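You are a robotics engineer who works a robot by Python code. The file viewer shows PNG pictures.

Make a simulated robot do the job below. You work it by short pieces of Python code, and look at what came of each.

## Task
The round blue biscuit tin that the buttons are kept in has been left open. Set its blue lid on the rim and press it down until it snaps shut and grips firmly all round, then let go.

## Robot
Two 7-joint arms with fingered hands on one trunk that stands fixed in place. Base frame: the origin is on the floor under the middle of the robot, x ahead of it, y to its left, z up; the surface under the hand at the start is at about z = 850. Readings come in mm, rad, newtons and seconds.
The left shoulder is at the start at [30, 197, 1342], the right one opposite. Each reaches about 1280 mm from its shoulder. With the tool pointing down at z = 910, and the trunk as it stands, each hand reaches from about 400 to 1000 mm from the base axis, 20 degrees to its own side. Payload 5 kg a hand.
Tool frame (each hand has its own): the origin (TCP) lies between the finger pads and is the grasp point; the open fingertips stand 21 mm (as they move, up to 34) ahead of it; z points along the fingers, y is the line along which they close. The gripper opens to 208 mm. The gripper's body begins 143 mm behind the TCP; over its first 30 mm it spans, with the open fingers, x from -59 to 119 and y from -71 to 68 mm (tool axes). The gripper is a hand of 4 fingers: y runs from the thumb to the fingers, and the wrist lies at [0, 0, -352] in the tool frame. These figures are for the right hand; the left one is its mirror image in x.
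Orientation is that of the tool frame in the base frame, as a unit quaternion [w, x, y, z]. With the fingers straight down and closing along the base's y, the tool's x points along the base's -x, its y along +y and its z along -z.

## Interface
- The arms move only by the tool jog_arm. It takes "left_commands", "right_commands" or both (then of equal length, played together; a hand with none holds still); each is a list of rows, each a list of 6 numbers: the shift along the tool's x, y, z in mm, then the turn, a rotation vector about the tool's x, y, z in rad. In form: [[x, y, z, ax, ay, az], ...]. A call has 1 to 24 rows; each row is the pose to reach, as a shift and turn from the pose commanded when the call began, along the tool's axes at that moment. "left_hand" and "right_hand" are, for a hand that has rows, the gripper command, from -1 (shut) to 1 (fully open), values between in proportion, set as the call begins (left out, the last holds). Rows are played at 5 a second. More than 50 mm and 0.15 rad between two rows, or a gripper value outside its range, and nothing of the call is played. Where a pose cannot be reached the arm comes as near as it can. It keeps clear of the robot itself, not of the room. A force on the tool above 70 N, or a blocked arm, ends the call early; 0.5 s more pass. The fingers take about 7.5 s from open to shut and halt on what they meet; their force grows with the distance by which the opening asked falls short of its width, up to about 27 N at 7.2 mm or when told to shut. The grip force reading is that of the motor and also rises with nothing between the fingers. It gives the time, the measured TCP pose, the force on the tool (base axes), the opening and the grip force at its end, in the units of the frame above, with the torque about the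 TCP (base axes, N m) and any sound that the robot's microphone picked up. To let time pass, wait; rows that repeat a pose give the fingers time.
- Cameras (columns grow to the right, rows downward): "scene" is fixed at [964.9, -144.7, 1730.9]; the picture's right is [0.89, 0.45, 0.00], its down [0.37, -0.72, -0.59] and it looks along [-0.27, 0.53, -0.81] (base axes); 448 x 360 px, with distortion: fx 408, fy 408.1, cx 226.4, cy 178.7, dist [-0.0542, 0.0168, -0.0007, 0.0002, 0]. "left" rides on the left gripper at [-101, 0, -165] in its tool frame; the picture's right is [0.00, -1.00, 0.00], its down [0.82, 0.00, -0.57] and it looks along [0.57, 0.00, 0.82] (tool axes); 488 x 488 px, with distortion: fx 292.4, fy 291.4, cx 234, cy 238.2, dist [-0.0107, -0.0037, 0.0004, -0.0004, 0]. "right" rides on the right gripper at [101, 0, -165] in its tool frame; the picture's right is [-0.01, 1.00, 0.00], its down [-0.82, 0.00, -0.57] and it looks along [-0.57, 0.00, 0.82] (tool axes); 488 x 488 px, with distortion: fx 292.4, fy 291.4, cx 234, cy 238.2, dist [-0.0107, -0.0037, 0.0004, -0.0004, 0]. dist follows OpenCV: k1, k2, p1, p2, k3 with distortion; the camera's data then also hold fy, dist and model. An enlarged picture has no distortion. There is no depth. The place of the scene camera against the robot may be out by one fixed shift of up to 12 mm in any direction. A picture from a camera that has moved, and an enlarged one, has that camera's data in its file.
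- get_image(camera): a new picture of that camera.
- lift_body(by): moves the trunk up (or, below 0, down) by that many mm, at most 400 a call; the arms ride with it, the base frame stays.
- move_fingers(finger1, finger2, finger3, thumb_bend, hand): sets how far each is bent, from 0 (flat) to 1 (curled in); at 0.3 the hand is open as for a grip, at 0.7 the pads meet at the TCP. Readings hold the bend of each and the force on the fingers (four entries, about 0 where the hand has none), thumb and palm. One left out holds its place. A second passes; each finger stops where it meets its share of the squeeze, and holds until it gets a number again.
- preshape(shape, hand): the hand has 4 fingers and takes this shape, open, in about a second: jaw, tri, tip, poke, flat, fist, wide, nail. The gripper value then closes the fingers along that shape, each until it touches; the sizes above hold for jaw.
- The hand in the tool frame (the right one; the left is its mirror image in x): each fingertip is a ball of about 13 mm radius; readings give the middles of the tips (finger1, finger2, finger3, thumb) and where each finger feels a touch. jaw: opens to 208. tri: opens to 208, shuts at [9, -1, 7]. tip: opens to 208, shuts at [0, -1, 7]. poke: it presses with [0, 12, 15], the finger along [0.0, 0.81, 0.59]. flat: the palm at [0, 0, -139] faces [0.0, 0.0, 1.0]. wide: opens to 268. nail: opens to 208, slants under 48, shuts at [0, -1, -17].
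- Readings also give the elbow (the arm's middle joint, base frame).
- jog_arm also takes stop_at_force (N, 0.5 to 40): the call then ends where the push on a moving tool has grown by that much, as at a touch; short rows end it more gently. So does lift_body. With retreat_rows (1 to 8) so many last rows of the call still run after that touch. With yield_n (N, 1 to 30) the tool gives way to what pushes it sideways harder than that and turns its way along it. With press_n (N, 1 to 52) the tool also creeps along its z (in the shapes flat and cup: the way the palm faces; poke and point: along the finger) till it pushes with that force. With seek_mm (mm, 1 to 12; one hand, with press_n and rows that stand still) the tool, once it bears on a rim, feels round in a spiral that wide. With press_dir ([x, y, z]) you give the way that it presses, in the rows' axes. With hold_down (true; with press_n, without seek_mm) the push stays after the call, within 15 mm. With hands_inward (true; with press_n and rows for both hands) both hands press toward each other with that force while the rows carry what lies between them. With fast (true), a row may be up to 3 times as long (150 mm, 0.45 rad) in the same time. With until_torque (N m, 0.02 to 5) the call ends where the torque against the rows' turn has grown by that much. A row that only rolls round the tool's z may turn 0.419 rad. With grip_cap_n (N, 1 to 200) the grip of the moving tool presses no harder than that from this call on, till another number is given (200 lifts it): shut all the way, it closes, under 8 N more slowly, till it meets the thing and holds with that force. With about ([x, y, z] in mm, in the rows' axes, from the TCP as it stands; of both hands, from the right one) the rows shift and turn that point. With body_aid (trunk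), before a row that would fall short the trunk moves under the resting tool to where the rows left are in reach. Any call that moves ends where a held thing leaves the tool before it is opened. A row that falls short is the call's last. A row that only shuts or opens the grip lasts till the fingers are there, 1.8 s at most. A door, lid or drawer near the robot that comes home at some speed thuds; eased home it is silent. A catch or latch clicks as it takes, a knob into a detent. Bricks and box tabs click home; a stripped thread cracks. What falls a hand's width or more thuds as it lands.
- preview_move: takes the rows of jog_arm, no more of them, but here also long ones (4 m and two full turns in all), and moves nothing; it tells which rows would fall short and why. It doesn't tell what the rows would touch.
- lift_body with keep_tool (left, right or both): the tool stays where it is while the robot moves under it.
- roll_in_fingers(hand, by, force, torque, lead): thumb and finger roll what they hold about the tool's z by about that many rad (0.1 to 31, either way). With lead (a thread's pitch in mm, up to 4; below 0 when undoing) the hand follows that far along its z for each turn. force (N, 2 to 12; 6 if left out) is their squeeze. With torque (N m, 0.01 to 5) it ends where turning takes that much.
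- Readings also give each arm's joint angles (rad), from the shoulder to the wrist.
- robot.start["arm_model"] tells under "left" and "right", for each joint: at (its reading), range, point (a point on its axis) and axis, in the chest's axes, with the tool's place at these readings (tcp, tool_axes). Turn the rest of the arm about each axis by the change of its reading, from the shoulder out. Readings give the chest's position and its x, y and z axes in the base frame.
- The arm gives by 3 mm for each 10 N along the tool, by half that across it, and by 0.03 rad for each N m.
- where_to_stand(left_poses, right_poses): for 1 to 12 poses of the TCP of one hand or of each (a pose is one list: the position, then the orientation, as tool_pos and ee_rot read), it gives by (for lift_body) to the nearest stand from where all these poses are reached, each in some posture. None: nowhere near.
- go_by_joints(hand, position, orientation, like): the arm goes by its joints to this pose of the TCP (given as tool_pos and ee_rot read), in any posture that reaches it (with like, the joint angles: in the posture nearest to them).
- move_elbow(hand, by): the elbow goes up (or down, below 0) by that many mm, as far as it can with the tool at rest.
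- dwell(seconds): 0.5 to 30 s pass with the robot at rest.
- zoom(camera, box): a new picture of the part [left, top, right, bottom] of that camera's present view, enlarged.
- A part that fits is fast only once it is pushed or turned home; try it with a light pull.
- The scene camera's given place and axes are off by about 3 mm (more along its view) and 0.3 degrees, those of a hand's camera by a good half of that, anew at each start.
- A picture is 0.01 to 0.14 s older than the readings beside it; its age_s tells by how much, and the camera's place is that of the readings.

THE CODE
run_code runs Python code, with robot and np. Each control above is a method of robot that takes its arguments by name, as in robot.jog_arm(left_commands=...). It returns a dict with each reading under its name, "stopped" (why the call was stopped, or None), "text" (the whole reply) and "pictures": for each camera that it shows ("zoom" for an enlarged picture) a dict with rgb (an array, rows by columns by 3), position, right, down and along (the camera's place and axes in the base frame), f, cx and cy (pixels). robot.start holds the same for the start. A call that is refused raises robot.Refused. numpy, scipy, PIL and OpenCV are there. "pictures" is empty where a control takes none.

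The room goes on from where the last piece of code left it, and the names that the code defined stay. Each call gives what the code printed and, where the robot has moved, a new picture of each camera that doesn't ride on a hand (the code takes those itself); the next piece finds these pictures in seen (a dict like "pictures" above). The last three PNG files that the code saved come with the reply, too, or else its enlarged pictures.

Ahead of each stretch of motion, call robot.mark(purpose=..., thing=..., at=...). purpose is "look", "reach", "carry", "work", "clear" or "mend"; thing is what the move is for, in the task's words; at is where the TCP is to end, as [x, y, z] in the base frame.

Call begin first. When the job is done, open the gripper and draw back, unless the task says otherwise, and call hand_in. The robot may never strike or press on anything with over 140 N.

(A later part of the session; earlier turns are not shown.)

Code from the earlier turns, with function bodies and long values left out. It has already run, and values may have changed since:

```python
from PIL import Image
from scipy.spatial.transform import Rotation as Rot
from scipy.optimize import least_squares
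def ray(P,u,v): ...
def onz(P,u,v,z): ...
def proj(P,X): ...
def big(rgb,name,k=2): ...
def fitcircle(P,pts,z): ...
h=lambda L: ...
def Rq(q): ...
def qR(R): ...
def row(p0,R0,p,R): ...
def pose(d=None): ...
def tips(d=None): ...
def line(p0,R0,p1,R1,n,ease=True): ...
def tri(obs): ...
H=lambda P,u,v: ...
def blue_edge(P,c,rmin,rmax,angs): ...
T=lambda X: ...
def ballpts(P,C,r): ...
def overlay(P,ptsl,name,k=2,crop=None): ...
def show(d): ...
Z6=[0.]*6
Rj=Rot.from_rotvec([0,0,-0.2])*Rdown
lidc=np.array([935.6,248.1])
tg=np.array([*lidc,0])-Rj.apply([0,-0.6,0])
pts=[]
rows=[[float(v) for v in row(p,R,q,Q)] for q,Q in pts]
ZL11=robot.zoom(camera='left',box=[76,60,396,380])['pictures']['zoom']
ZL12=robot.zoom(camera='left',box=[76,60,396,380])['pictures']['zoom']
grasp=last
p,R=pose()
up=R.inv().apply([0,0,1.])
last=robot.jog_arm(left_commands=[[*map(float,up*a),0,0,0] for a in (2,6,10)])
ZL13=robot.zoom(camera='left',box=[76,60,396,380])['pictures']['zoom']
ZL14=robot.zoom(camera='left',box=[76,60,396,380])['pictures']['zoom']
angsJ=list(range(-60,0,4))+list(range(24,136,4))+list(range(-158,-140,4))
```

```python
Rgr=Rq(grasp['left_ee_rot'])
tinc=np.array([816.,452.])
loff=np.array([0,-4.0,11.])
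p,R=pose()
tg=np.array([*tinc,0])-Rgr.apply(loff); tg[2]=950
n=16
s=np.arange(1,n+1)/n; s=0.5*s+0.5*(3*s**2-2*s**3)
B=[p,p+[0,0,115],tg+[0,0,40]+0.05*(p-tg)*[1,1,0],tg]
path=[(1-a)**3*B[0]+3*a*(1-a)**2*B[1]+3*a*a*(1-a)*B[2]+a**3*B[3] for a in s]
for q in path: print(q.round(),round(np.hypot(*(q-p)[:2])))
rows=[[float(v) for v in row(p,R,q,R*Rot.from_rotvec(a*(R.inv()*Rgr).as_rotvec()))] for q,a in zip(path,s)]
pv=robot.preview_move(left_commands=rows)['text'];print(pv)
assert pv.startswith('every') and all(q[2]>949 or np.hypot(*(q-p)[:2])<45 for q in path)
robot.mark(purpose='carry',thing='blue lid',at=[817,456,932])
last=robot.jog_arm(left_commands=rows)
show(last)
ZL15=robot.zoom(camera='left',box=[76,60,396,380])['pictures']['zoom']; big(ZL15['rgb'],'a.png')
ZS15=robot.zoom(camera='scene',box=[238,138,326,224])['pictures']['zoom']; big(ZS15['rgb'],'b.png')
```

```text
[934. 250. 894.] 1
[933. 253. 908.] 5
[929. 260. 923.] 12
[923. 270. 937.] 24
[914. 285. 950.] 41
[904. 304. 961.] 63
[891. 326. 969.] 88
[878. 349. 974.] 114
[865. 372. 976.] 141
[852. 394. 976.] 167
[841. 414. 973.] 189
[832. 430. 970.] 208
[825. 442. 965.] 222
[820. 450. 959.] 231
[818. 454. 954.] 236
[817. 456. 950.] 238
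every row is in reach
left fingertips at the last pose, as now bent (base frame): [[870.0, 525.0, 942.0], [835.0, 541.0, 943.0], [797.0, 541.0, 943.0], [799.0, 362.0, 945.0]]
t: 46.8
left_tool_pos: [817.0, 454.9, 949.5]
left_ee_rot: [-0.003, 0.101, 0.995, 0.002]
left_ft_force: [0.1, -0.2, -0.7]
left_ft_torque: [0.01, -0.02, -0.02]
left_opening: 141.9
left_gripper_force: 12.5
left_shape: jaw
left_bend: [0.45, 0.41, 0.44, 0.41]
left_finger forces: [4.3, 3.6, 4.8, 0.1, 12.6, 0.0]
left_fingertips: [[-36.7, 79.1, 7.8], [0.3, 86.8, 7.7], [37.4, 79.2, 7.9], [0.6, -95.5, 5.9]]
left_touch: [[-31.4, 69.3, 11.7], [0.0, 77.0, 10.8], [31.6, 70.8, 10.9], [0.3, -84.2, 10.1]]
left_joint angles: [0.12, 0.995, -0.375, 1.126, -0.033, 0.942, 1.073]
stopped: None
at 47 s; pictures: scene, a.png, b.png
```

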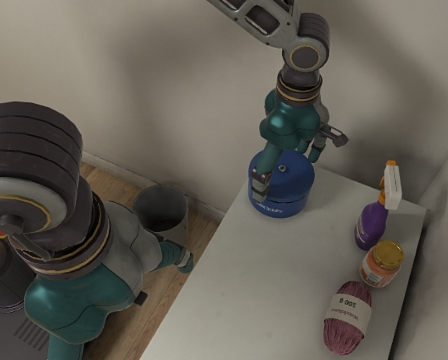

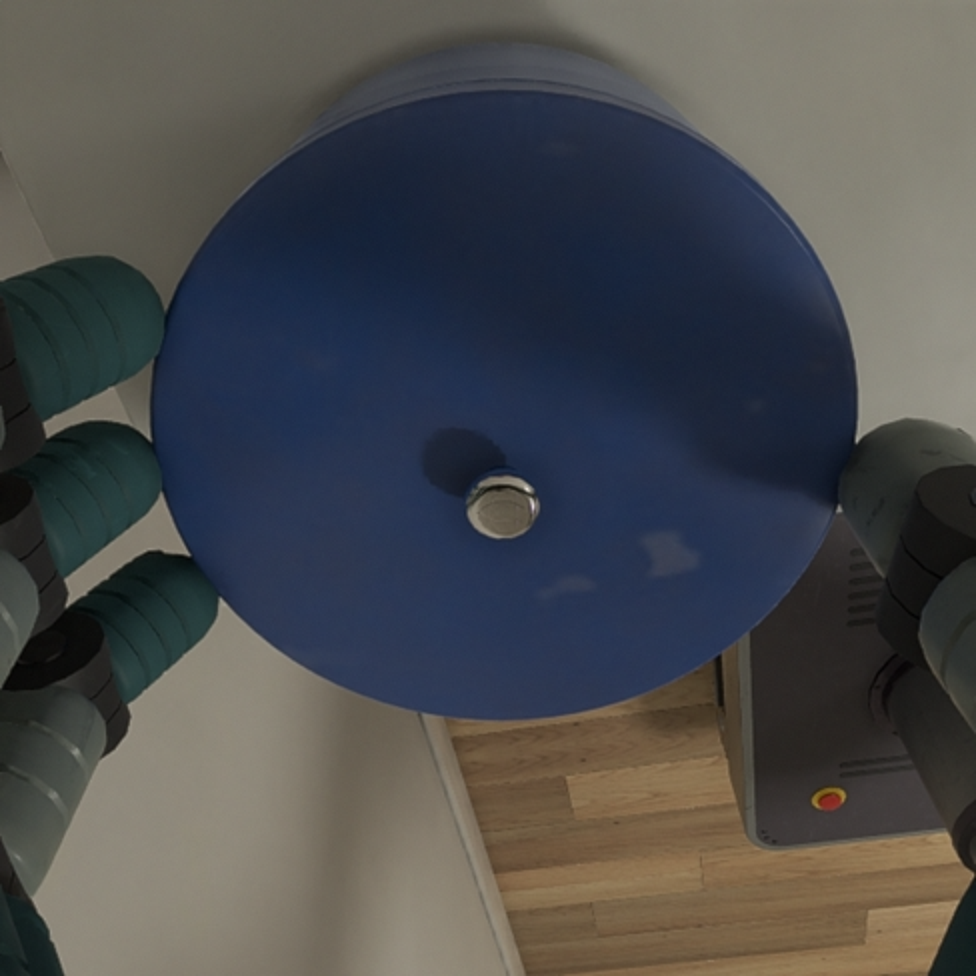

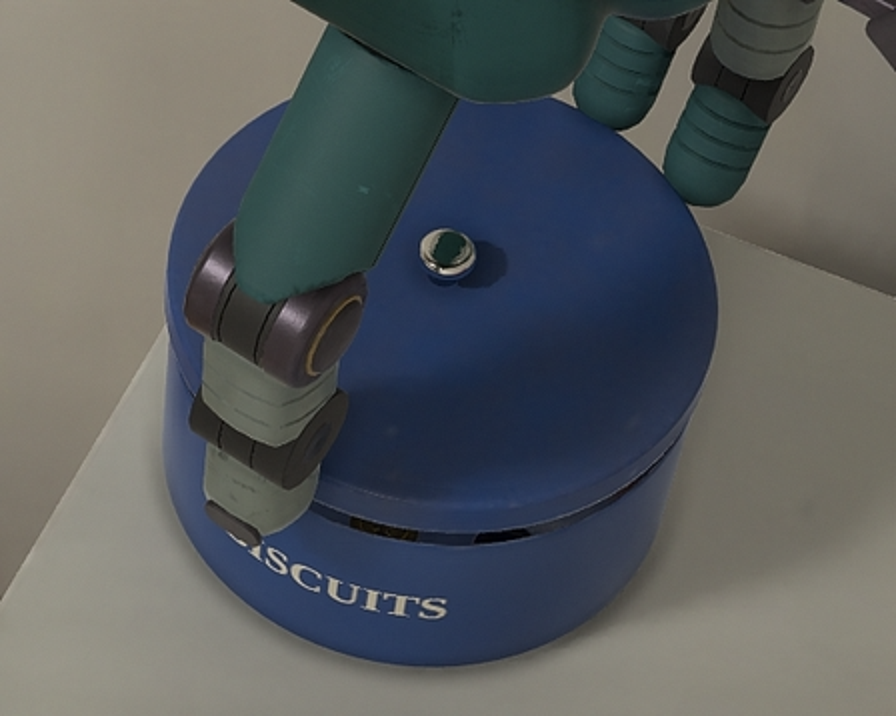

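```python
Za=robot.zoom(camera='scene',box=[272,172,322,220])['pictures']['zoom']; overlay(Za,[],'a.png')
Zb=robot.zoom(camera='scene',box=[236,160,286,208])['pictures']['zoom']; overlay(Zb,[],'b.png')
Zc=robot.zoom(camera='left',box=[160,40,320,200])['pictures']['zoom']; overlay(Zc,[],'c.png');
```

```text
at 47 s; pictures: a.png, b.png, c.png
```

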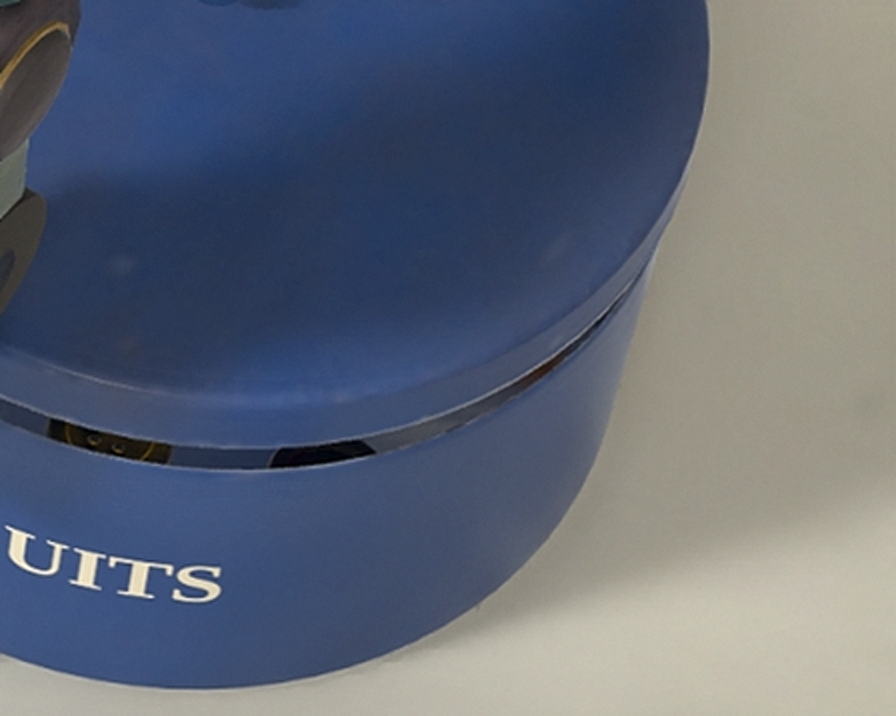

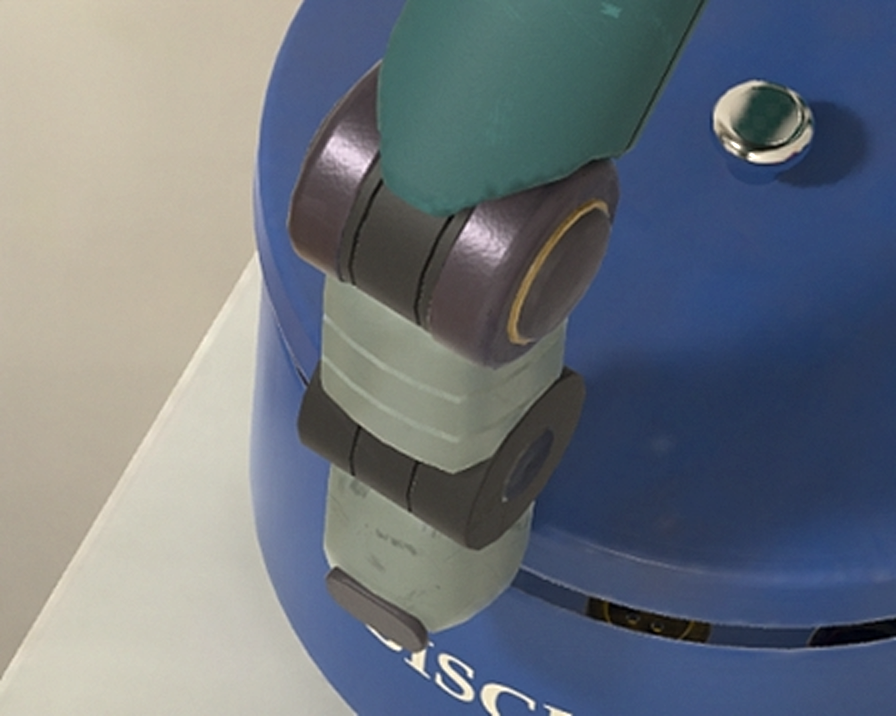

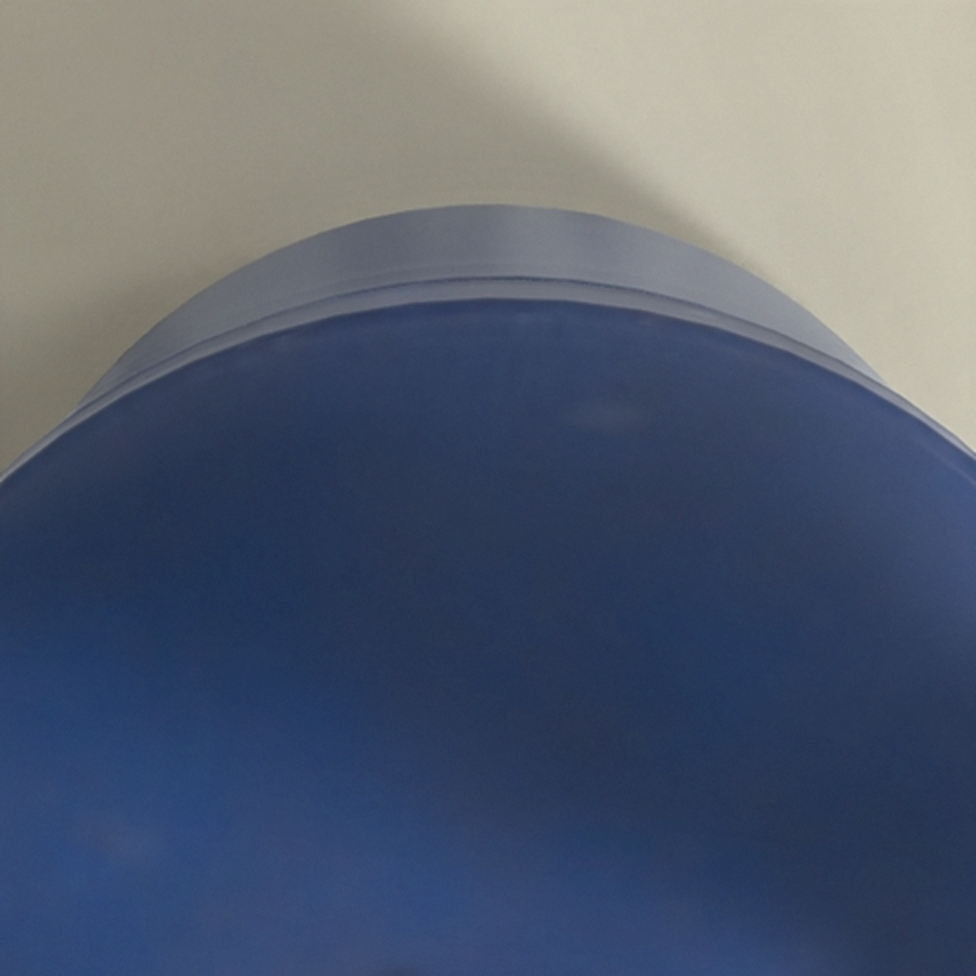

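```python
def fitmulti(obs,z,r=None):
    X=np.array([onz(P,u,v,z)[:2] for P,pts in obs for u,v in pts])
    f=lambda p:np.hypot(X[:,0]-p[0],X[:,1]-p[1])-(p[2] if r is None else r)
    s=least_squares(f,[815,450,80]); return s.x.round(1),np.abs(s.fun).max().round(2)
lb=[(Za,h([(0,394),(60,419),(150,440),(250,448),(350,440),(450,410),(540,365),(610,305),(655,248)])),(Zb,h([(263,280),(280,328),(305,375)]))]
tr=[(Za,h([(0,418),(60,442),(150,463),(250,470),(350,461),(450,430),(540,380),(600,322)])),(Zb,h([(303,386)]))]
tb=[(Za,h([(0,655),(100,681),(200,689),(300,680),(400,649),(480,602),(550,536),(595,462)])),(Zb,h([(257,530),(280,605),(320,675),(355,714)]))]
for z in (925,926.7,928): print('lid bottom',z,fitmulti(lb,z))
for z in (917,918.5,920): print('tin rim',z,fitmulti(tr,z))
print('tin bottom',fitmulti(tb,850))
# hand camera
tbh=[(Zc,h([(100,380),(150,331),(220,279),(310,236),(400,212),(490,204),(580,213),(670,235),(760,278),(830,329),(880,378)]))]
lbh=[(Zc,h([(10,466),(110,390),(200,341),(300,305),(400,284),(500,277),(600,284),(700,304),(800,342),(880,385),(960,440)]))]
print('hand tin',fitmulti(tbh,850),fitmulti(tbh,850,78.5))
print('hand lid',fitmulti(lbh,926.7),fitmulti(lbh,926.7,79.8))
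e=blue_edge(ZL15,(251,201),140,195,angsJ); print(fitcircle(ZL15,e,860.5+76.7))
print('knob scene',[onz(*H(Zb,765,115),z).round(1) for z in (952,955,958)], 'hand',onz(*H(ZL15,503,511),953).round(1))
print(ZL15['position'],ZL15['along'],ZL15['right'],ZL12['along'],ZL12['right'])
```

```text
lid bottom 925 (array([812.1, 452.2,  81.1]), np.float64(0.33))
lid bottom 926.7 (array([812.5, 450.9,  80.9]), np.float64(0.33))
lid bottom 928 (array([812.7, 450. ,  80.8]), np.float64(0.33))
tin rim 917 (array([812.8, 450.8,  78.7]), np.float64(0.22))
tin rim 918.5 (array([813.1, 449.7,  78.5]), np.float64(0.22))
tin rim 920 (array([813.4, 448.6,  78.4]), np.float64(0.22))
tin bottom (array([813.2, 450.7,  79.1]), np.float64(0.27))
hand tin (array([814.5, 451.3,  78.8]), np.float64(0.16)) (array([814.8, 451.2,  80. ]), np.float64(0.19))
hand lid (array([815.7, 451.4,  79.1]), np.float64(0.12)) (array([815. , 451.6,  80. ]), np.float64(0.16))
(array([814.4, 451.6,  80.2]), np.float64(2.75))
knob scene [array([812.3, 452.1, 952. ]), array([812.9, 449.8, 955. ]), array([813.5, 447.5, 958. ])] hand [815.1 451.6 953. ]
[ 917.8  435.2 1112.6] [-0.5656  0.1159 -0.8165] [-0.1958 -0.9807 -0.0035] [-0.5612  0.1146 -0.8197] [-0.1927 -0.9813 -0.0052]
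at 47 s; pictures: none, as the robot has not moved
```

```python
p,R=pose()
robot.mark(purpose='carry',thing='blue lid',at=[817,455,932])
d=R.inv().apply([0.2,-0.3,0]);dn=Rgr.inv().apply([0,0,-1.]);rv=R.inv().apply([0,-0.004,0])
rows=[[*map(float,d+dn*a),*map(float,rv)] for a in (4,8,11,13,15,17,19,21,23,25)]
last=robot.jog_arm(left_commands=rows,stop_at_force=4)
show(last)
ZL16=robot.zoom(camera='left',box=[76,60,396,380])['pictures']['zoom']; big(ZL16['rgb'],'a.png')
ZS16=robot.zoom(camera='scene',box=[238,138,326,224])['pictures']['zoom']; overlay(ZS16,[],'b.png');
```

```text
t: 49.3
left_tool_pos: [819.1, 456.2, 929.7]
left_ee_rot: [0.001, 0.101, 0.995, 0.003]
left_ft_force: [-0.1, -1.0, 2.0]
left_ft_torque: [-0.06, -0.01, 0.0]
left_opening: 141.9
left_gripper_force: 12.0
left_shape: jaw
left_bend: [0.45, 0.42, 0.44, 0.41]
left_finger forces: [4.5, 3.6, 4.6, 0.0, 13.0, 0.0]
left_fingertips: [[-36.7, 79.1, 7.8], [0.3, 86.8, 7.7], [37.4, 79.2, 7.9], [0.0, -95.9, 5.0]]
left_touch: [[-31.6, 70.1, 11.2], [0.3, 76.4, 10.8], [32.4, 71.1, 10.4], [0.6, -84.7, 10.5]]
left_joint angles: [0.129, 1.016, -0.374, 1.129, -0.03, 0.909, 1.07]
stopped in row 10 (left hand): the force on the tool changed by as much as was asked; the commanded pose now lies on the row's line, as far along as the tool got
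stopped: stopped in row 10 (left hand): the force on the tool changed by as much as was asked; the commanded pose now lies on the row's line, as far along as the tool got
at 49 s; pictures: scene, a.png, b.png
```

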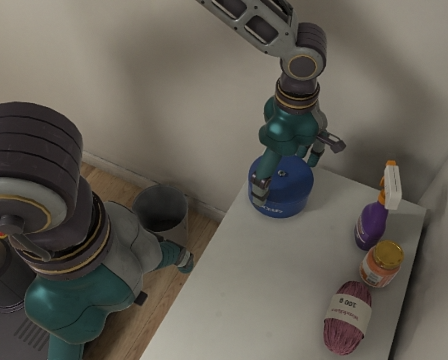

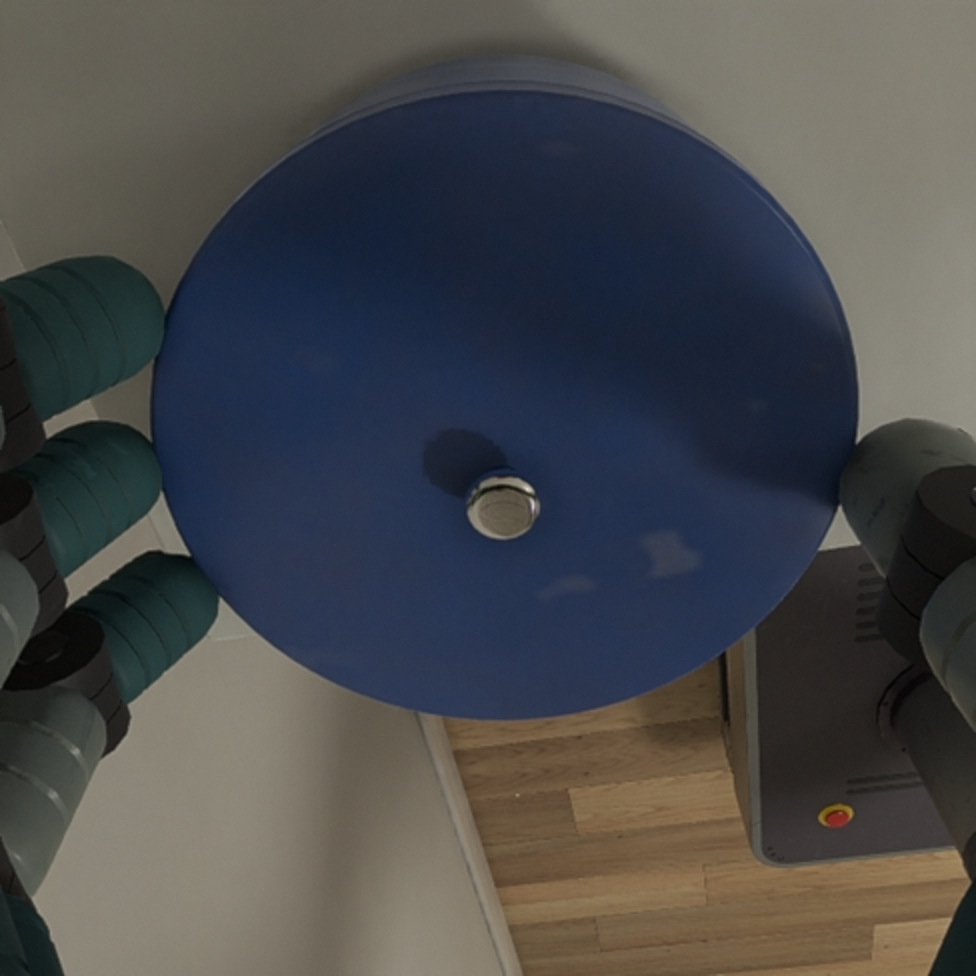

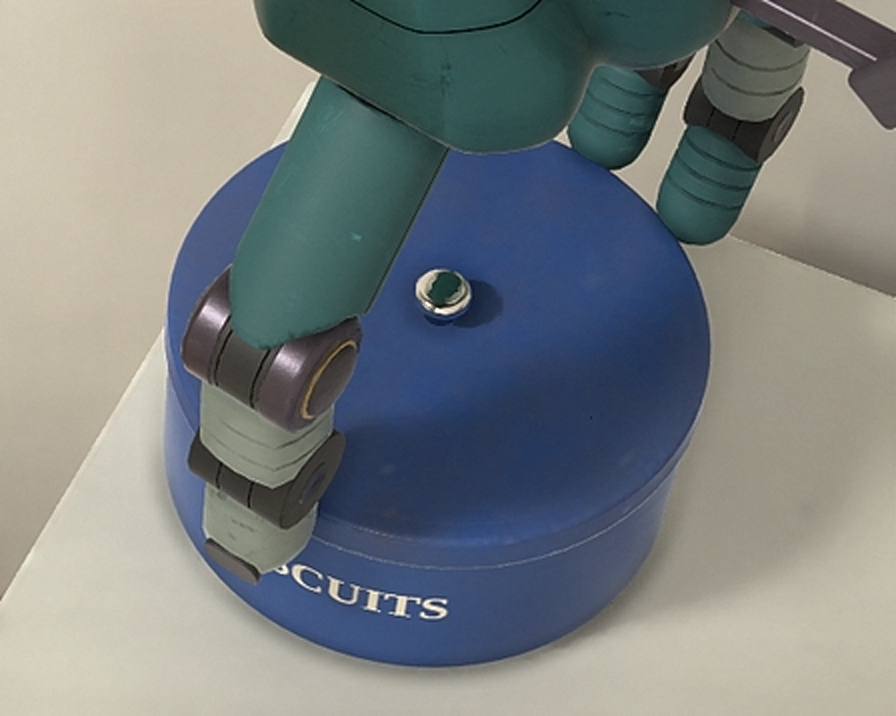

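```python
Za16=robot.zoom(camera='scene',box=[272,172,322,220])['pictures']['zoom']
Zb16=robot.zoom(camera='scene',box=[236,160,286,208])['pictures']['zoom']
seat=last
robot.mark(purpose='work',thing='blue lid',at=[818,456,926])
last=robot.jog_arm(left_commands=[Z6]*8,left_hand=-1,grip_cap_n=200,press_n=38)
show(last)
ZL17=robot.zoom(camera='left',box=[76,60,396,380])['pictures']['zoom']; big(ZL17['rgb'],'a.png')
ZS17=robot.zoom(camera='scene',box=[238,138,326,224])['pictures']['zoom']; overlay(ZS17,[],'b.png');
```

```text
t: 51.0
left_tool_pos: [818.6, 456.2, 926.9]
left_ee_rot: [0.002, 0.101, 0.995, 0.003]
left_ft_force: [-7.3, -0.6, 37.6]
left_mean force: [-4.67, -0.63, 27.13]
left_ft_torque: [-0.15, 0.18, 0.01]
left_opening: 138.9
left_gripper_force: 27.1
left_shape: jaw
left_bend: [0.45, 0.42, 0.45, 0.42]
left_finger forces: [9.6, 11.2, 12.1, 0.0, 36.5, 0.0]
left_fingertips: [[-37.4, 77.7, 8.3], [-0.8, 85.8, 7.8], [36.9, 79.4, 7.8], [0.0, -95.9, 5.0]]
left_touch: [[-31.7, 69.1, 9.3], [0.1, 76.7, 11.1], [32.3, 70.3, 9.4], [-0.4, -84.5, 8.7]]
left_joint angles: [0.14, 1.028, -0.368, 1.11, -0.024, 0.913, 1.065]
heard: snap
stopped: None
at 51 s; pictures: scene, a.png, b.png
```

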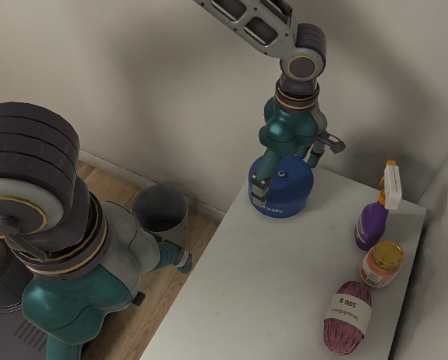

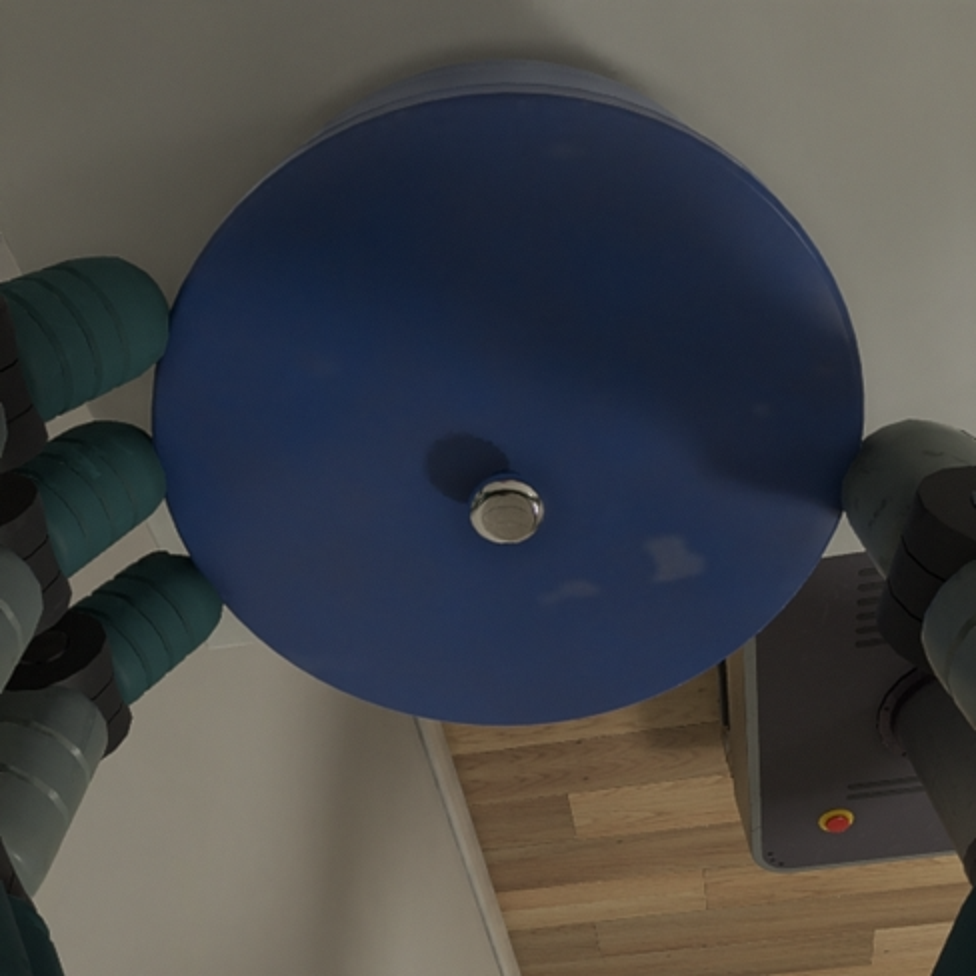

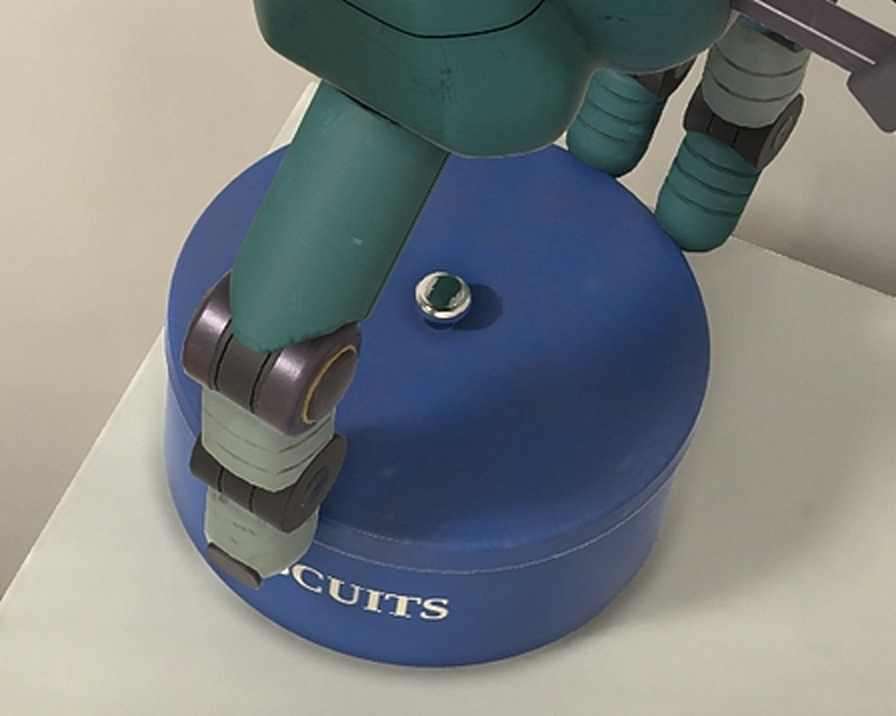

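```python
Za17=robot.zoom(camera='scene',box=[272,172,322,220])['pictures']['zoom']
Zb17=robot.zoom(camera='scene',box=[236,160,286,208])['pictures']['zoom']
pressed=last
p,R=pose()
robot.mark(purpose='work',thing='blue lid',at=[818,456,931])
up=R.inv().apply([0,0,1.])
last=robot.jog_arm(left_commands=[[*map(float,up*a),0,0,0] for a in (4,8,11,13,15)])
show(last)
ZS18=robot.zoom(camera='scene',box=[238,138,326,224])['pictures']['zoom']; overlay(ZS18,[],'b.png');
Za18=robot.zoom(camera='scene',box=[272,172,322,220])['pictures']['zoom']
Image.fromarray(np.vstack([overlay(Z,[],None,2,(0,190,400,358)) for Z in (Za16,Za17,Za18)])).save('a.png')
```

```text
t: 52.4
left_tool_pos: [818.3, 456.0, 928.2]
left_ee_rot: [0.001, 0.101, 0.995, 0.002]
left_ft_force: [0.0, 0.3, 9.6]
left_ft_torque: [-0.07, 0.03, 0.02]
left_opening: 138.2
left_gripper_force: 27.1
left_shape: jaw
left_bend: [0.45, 0.42, 0.45, 0.42]
left_finger forces: [9.1, 10.1, 9.6, 0.0, 29.3, 0.1]
left_fingertips: [[-37.4, 77.7, 8.3], [-0.8, 85.8, 7.8], [36.9, 79.4, 7.8], [0.0, -95.9, 5.0]]
left_touch: [[-31.7, 68.7, 10.7], [0.1, 75.9, 10.2], [32.3, 70.5, 9.7], [0.2, -84.7, 10.0]]
left_joint angles: [0.134, 1.019, -0.37, 1.122, -0.026, 0.911, 1.066]
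stopped: None
at 52 s; pictures: scene, b.png, a.png
```

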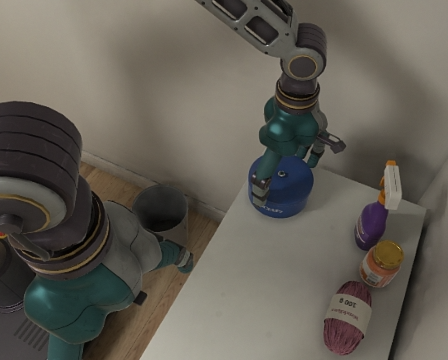

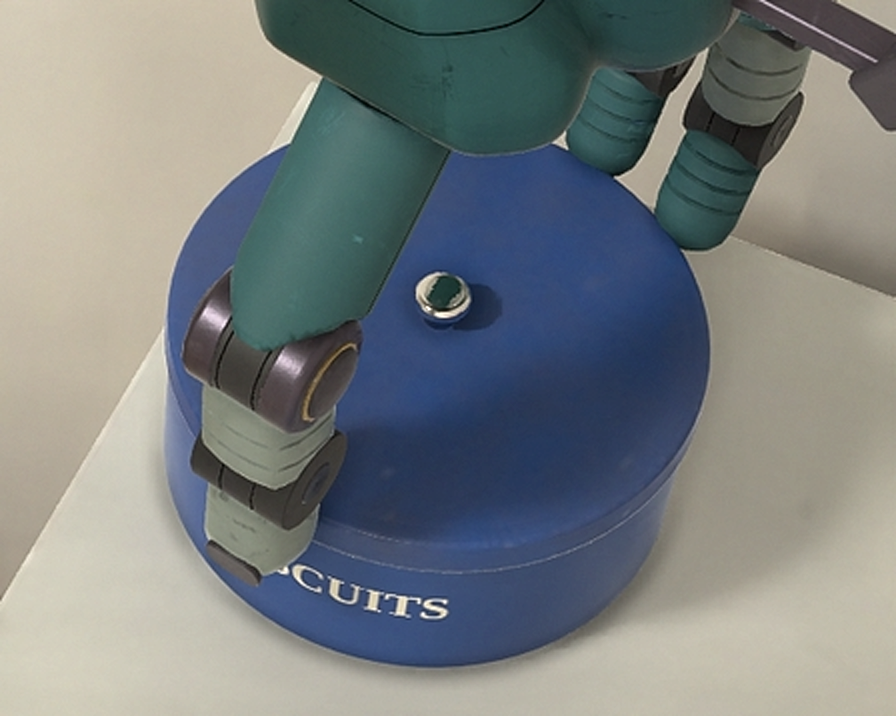

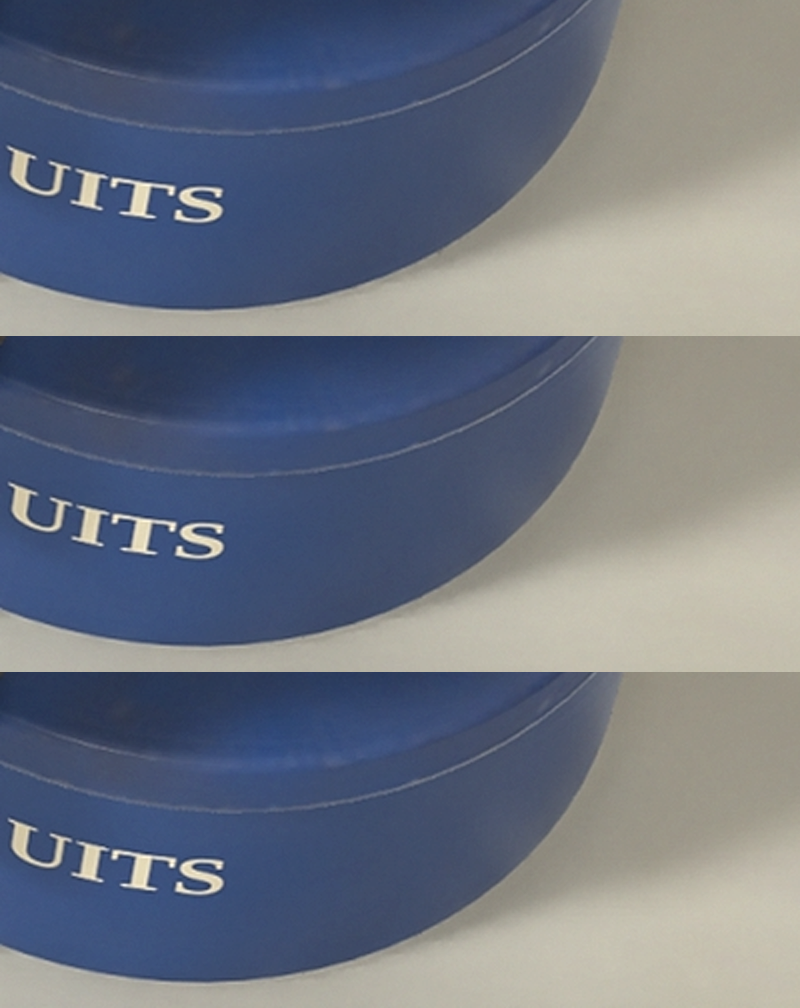

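```python
last=robot.jog_arm(left_commands=[[*map(float,up*a),0,0,0] for a in (3,6,8.5,10,10,10)])
show(last)
ZS19=robot.zoom(camera='scene',box=[238,138,326,224])['pictures']['zoom']; overlay(ZS19,[],'b.png');
Za19=robot.zoom(camera='scene',box=[272,172,322,220])['pictures']['zoom']
Image.fromarray(np.hstack([overlay(Z,[],None,3,(0,190,170,358)) for Z in (Za18,Za19)])).save('a.png')
```

```text
t: 53.7
left_tool_pos: [817.1, 456.4, 934.7]
left_ee_rot: [0.0, 0.102, 0.995, 0.003]
left_ft_force: [0.0, 0.3, -1.0]
left_mean force: [-0.15, -0.38, -0.48]
left_ft_torque: [0.01, 0.01, 0.02]
left_opening: 138.0
left_gripper_force: 27.1
left_shape: jaw
left_bend: [0.45, 0.42, 0.45, 0.42]
left_finger forces: [8.5, 9.4, 9.0, 0.0, 25.2, 0.0]
left_fingertips: [[-37.4, 77.7, 8.3], [-0.8, 85.8, 7.8], [36.9, 79.4, 7.8], [-0.3, -96.0, 5.5]]
left_touch: [[-32.8, 68.6, 11.6], [0.4, 75.2, 11.3], [31.6, 70.4, 10.8], [-0.1, -85.4, 10.9]]
left_joint angles: [0.129, 1.011, -0.374, 1.129, -0.028, 0.915, 1.068]
heard: pop
stopped: None
at 54 s; pictures: scene, b.png, a.png
```

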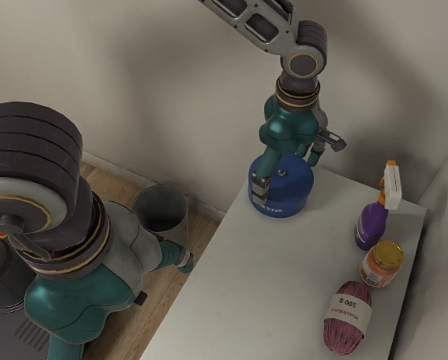

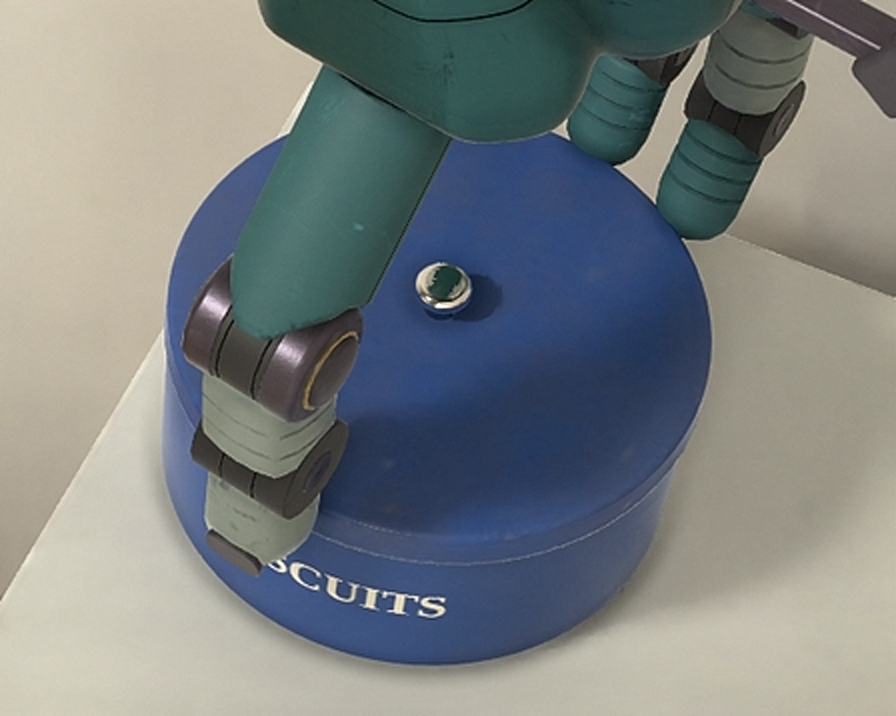

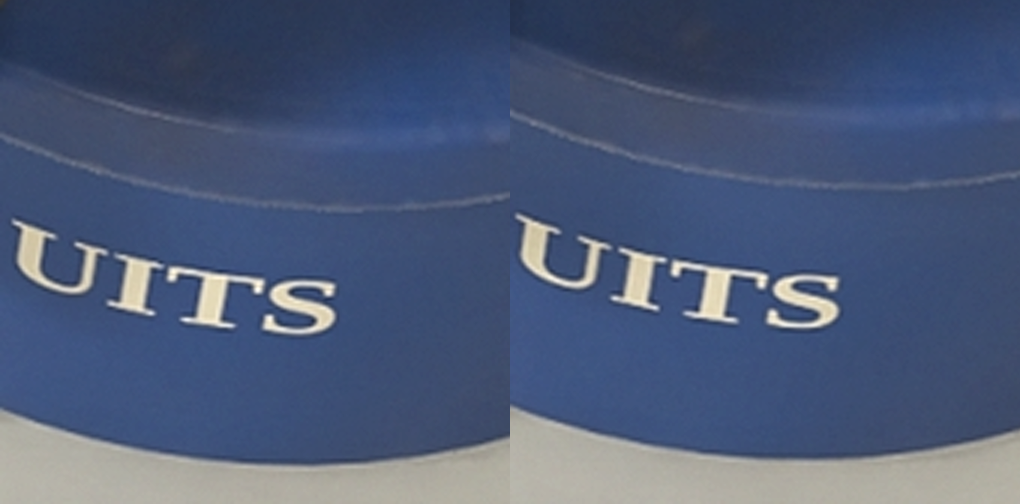

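```python
robot.mark(purpose='mend',thing='blue lid',at=[817,456,950])
p,R=pose(); up=R.inv().apply([0,0,1.])
last=robot.jog_arm(left_commands=[[*map(float,up*a),0,0,0] for a in (3,8,13,16)],grip_cap_n=15)
show(last)
Za=robot.zoom(camera='scene',box=[272,172,322,220])['pictures']['zoom']; overlay(Za,[],'a.png')
Zb=robot.zoom(camera='scene',box=[236,160,286,208])['pictures']['zoom']; overlay(Zb,[],'b.png')
Zc=robot.zoom(camera='left',box=[160,40,320,200])['pictures']['zoom']; overlay(Zc,[],'c.png');
ZL20=robot.zoom(camera='left',box=[76,60,396,380])['pictures']['zoom']
ZS20=robot.zoom(camera='scene',box=[238,138,326,224])['pictures']['zoom']
```

```text
t: 55.0
left_tool_pos: [819.6, 453.9, 951.0]
left_ee_rot: [0.001, 0.102, 0.995, 0.003]
left_ft_force: [-0.4, -0.1, -0.3]
left_ft_torque: [0.04, 0.02, 0.0]
left_opening: 124.3
left_gripper_force: 15.0
left_shape: jaw
left_bend: [0.48, 0.45, 0.47, 0.45]
left_finger forces: [4.3, 3.6, 4.6, 0.0, 17.8, 0.0]
left_fingertips: [[-36.8, 69.7, 8.7], [-1.1, 78.9, 9.2], [37.4, 72.4, 9.2], [0.0, -82.3, 6.2]]
left_touch: [[-30.9, 62.7, 12.4], [0.1, 67.8, 12.2], [31.6, 63.1, 11.2], [-5.4, -88.9, 21.0]]
left_joint angles: [0.117, 0.99, -0.377, 1.136, -0.03, 0.93, 1.072]
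stopped: None
at 55 s; pictures: scene, a.png, b.png, c.png
```

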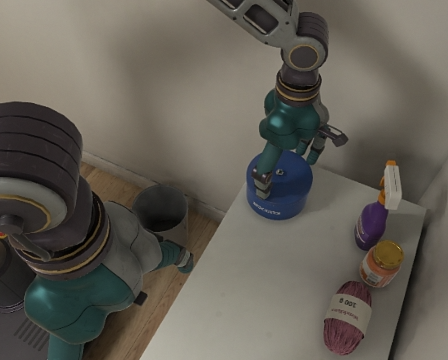

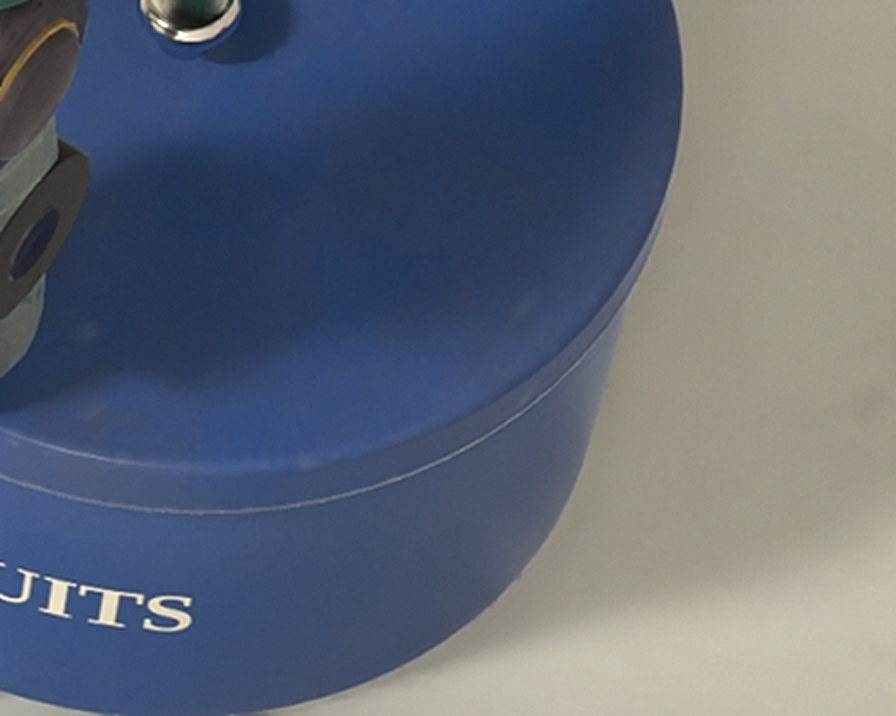

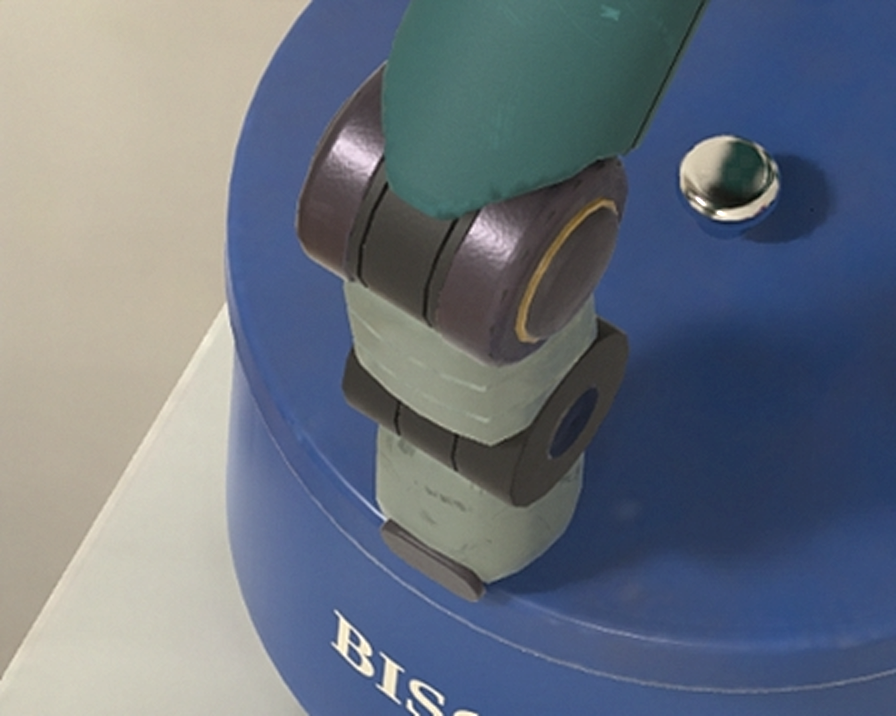

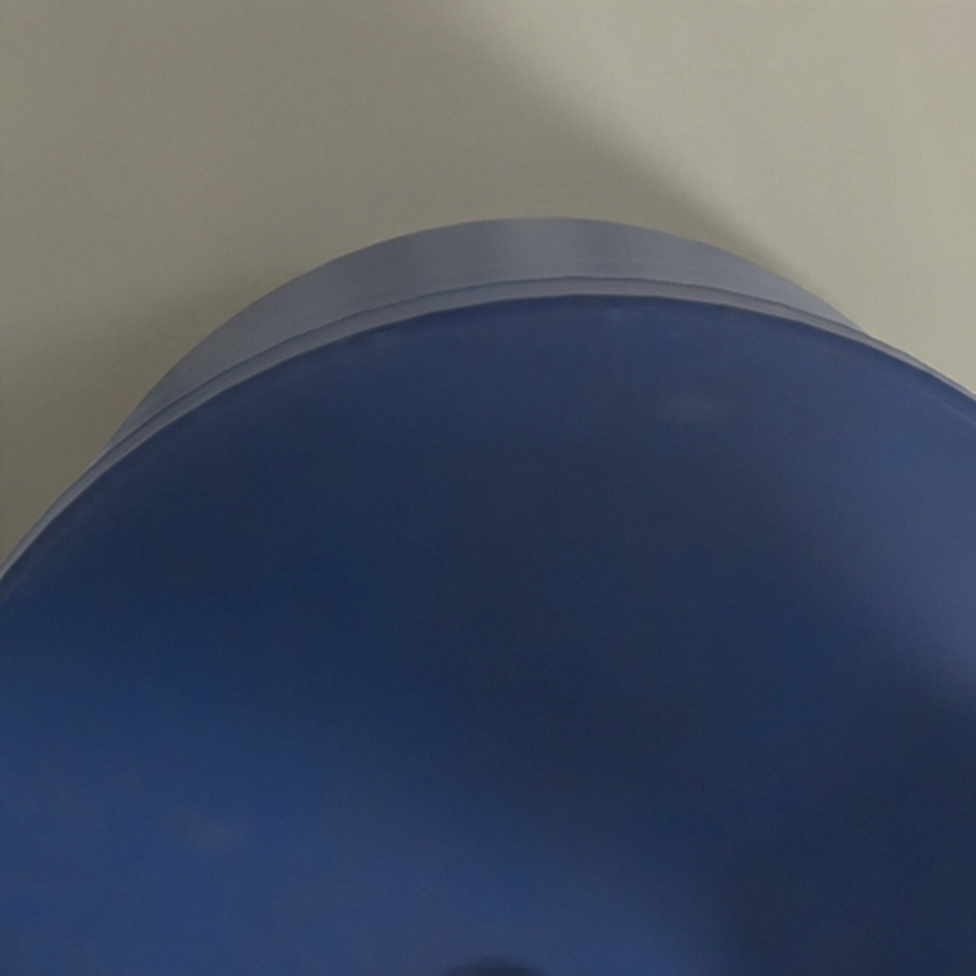

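```python
tb=[(Za,h([(0,692),(100,712),(300,703),(400,668),(480,617),(530,565),(570,495)])),(Zb,h([(231,550),(250,620),(290,690)]))]
print('tin bottom scene',fitmulti(tb,850))
tbh=[(Zc,h([(130,417),(180,361),(250,304),(340,257),(440,227),(540,217),(630,224),(720,249),(800,286),(855,324)]))]
print('hand tin',fitmulti(tbh,850),fitmulti(tbh,850,78.8))
lb=[(Za,h([(0,475),(100,504),(200,513),(300,504),(400,475),(480,440),(550,389),(610,320)])),(Zb,h([(245,380),(280,448),(330,520),(400,586),(500,645),(600,678),(720,692)]))]
lbh=[(Zc,h([(10,560),(80,478),(170,406),(270,348),(370,310),(470,286),(590,277),(700,286),(800,309),(900,351),(970,395)]))]
def fit3d(groups,x0):
    def f(x):
        n=np.array([x[3],x[4],1.]);out=[]
        for obs,sh,r in groups:
            for P,pts in obs:
                for u,v in pts:
                    o,d=ray(P,u,v);o=o+sh;X=o+d*((x[:3]-o)@n)/(d@n);out.append(np.linalg.norm(X-x[:3])-r)
        return np.array(out)
    s=least_squares(f,x0,loss='soft_l1',f_scale=0.3);return s.x.round(3),np.abs(s.fun).max().round(2)
shS=np.array([1.5,0.7,0])
print('lid bottom (hand-cam frame)',fit3d([(lb,shS,80.9),(lbh,np.zeros(3),80.3)],[814,442,923,0,0]))
print('knob',tri([H(Zb,731,171),(ZL20,*proj(ZL20,[814,440,949])[0])]))
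overlay(ZL20,[],'a.png');overlay(ZS20,[],'b.png');
p,R=pose(); print(p+R.apply([[-30.9, 62.7, 12.4], [0.1, 67.8, 12.2], [31.6, 63.1, 11.2], [-5.4, -88.9, 21.0]]))
```

```text
tin bottom scene (array([811.9, 444. ,  79.3]), np.float64(0.32))
hand tin (array([812.8, 444.5,  78.7]), np.float64(0.11)) (array([812.7, 444.5,  80. ]), np.float64(0.12))
lid bottom (hand-cam frame) (array([ 8.12874e+02,  4.43427e+02,  9.22718e+02, -2.00000e-02,
       -7.40000e-02]), np.float64(0.49))
knob (array([812.3, 440.6, 948.5]), [np.float64(1.4), np.float64(1.4)])
[[862.61038914 509.09673473 939.02974934]
 [833.28940905 520.37922082 939.21851967]
 [801.48847636 522.16254984 940.14610666]
 [806.90582274 365.87600843 929.45923   ]]
at 55 s; pictures: a.png, b.png
```

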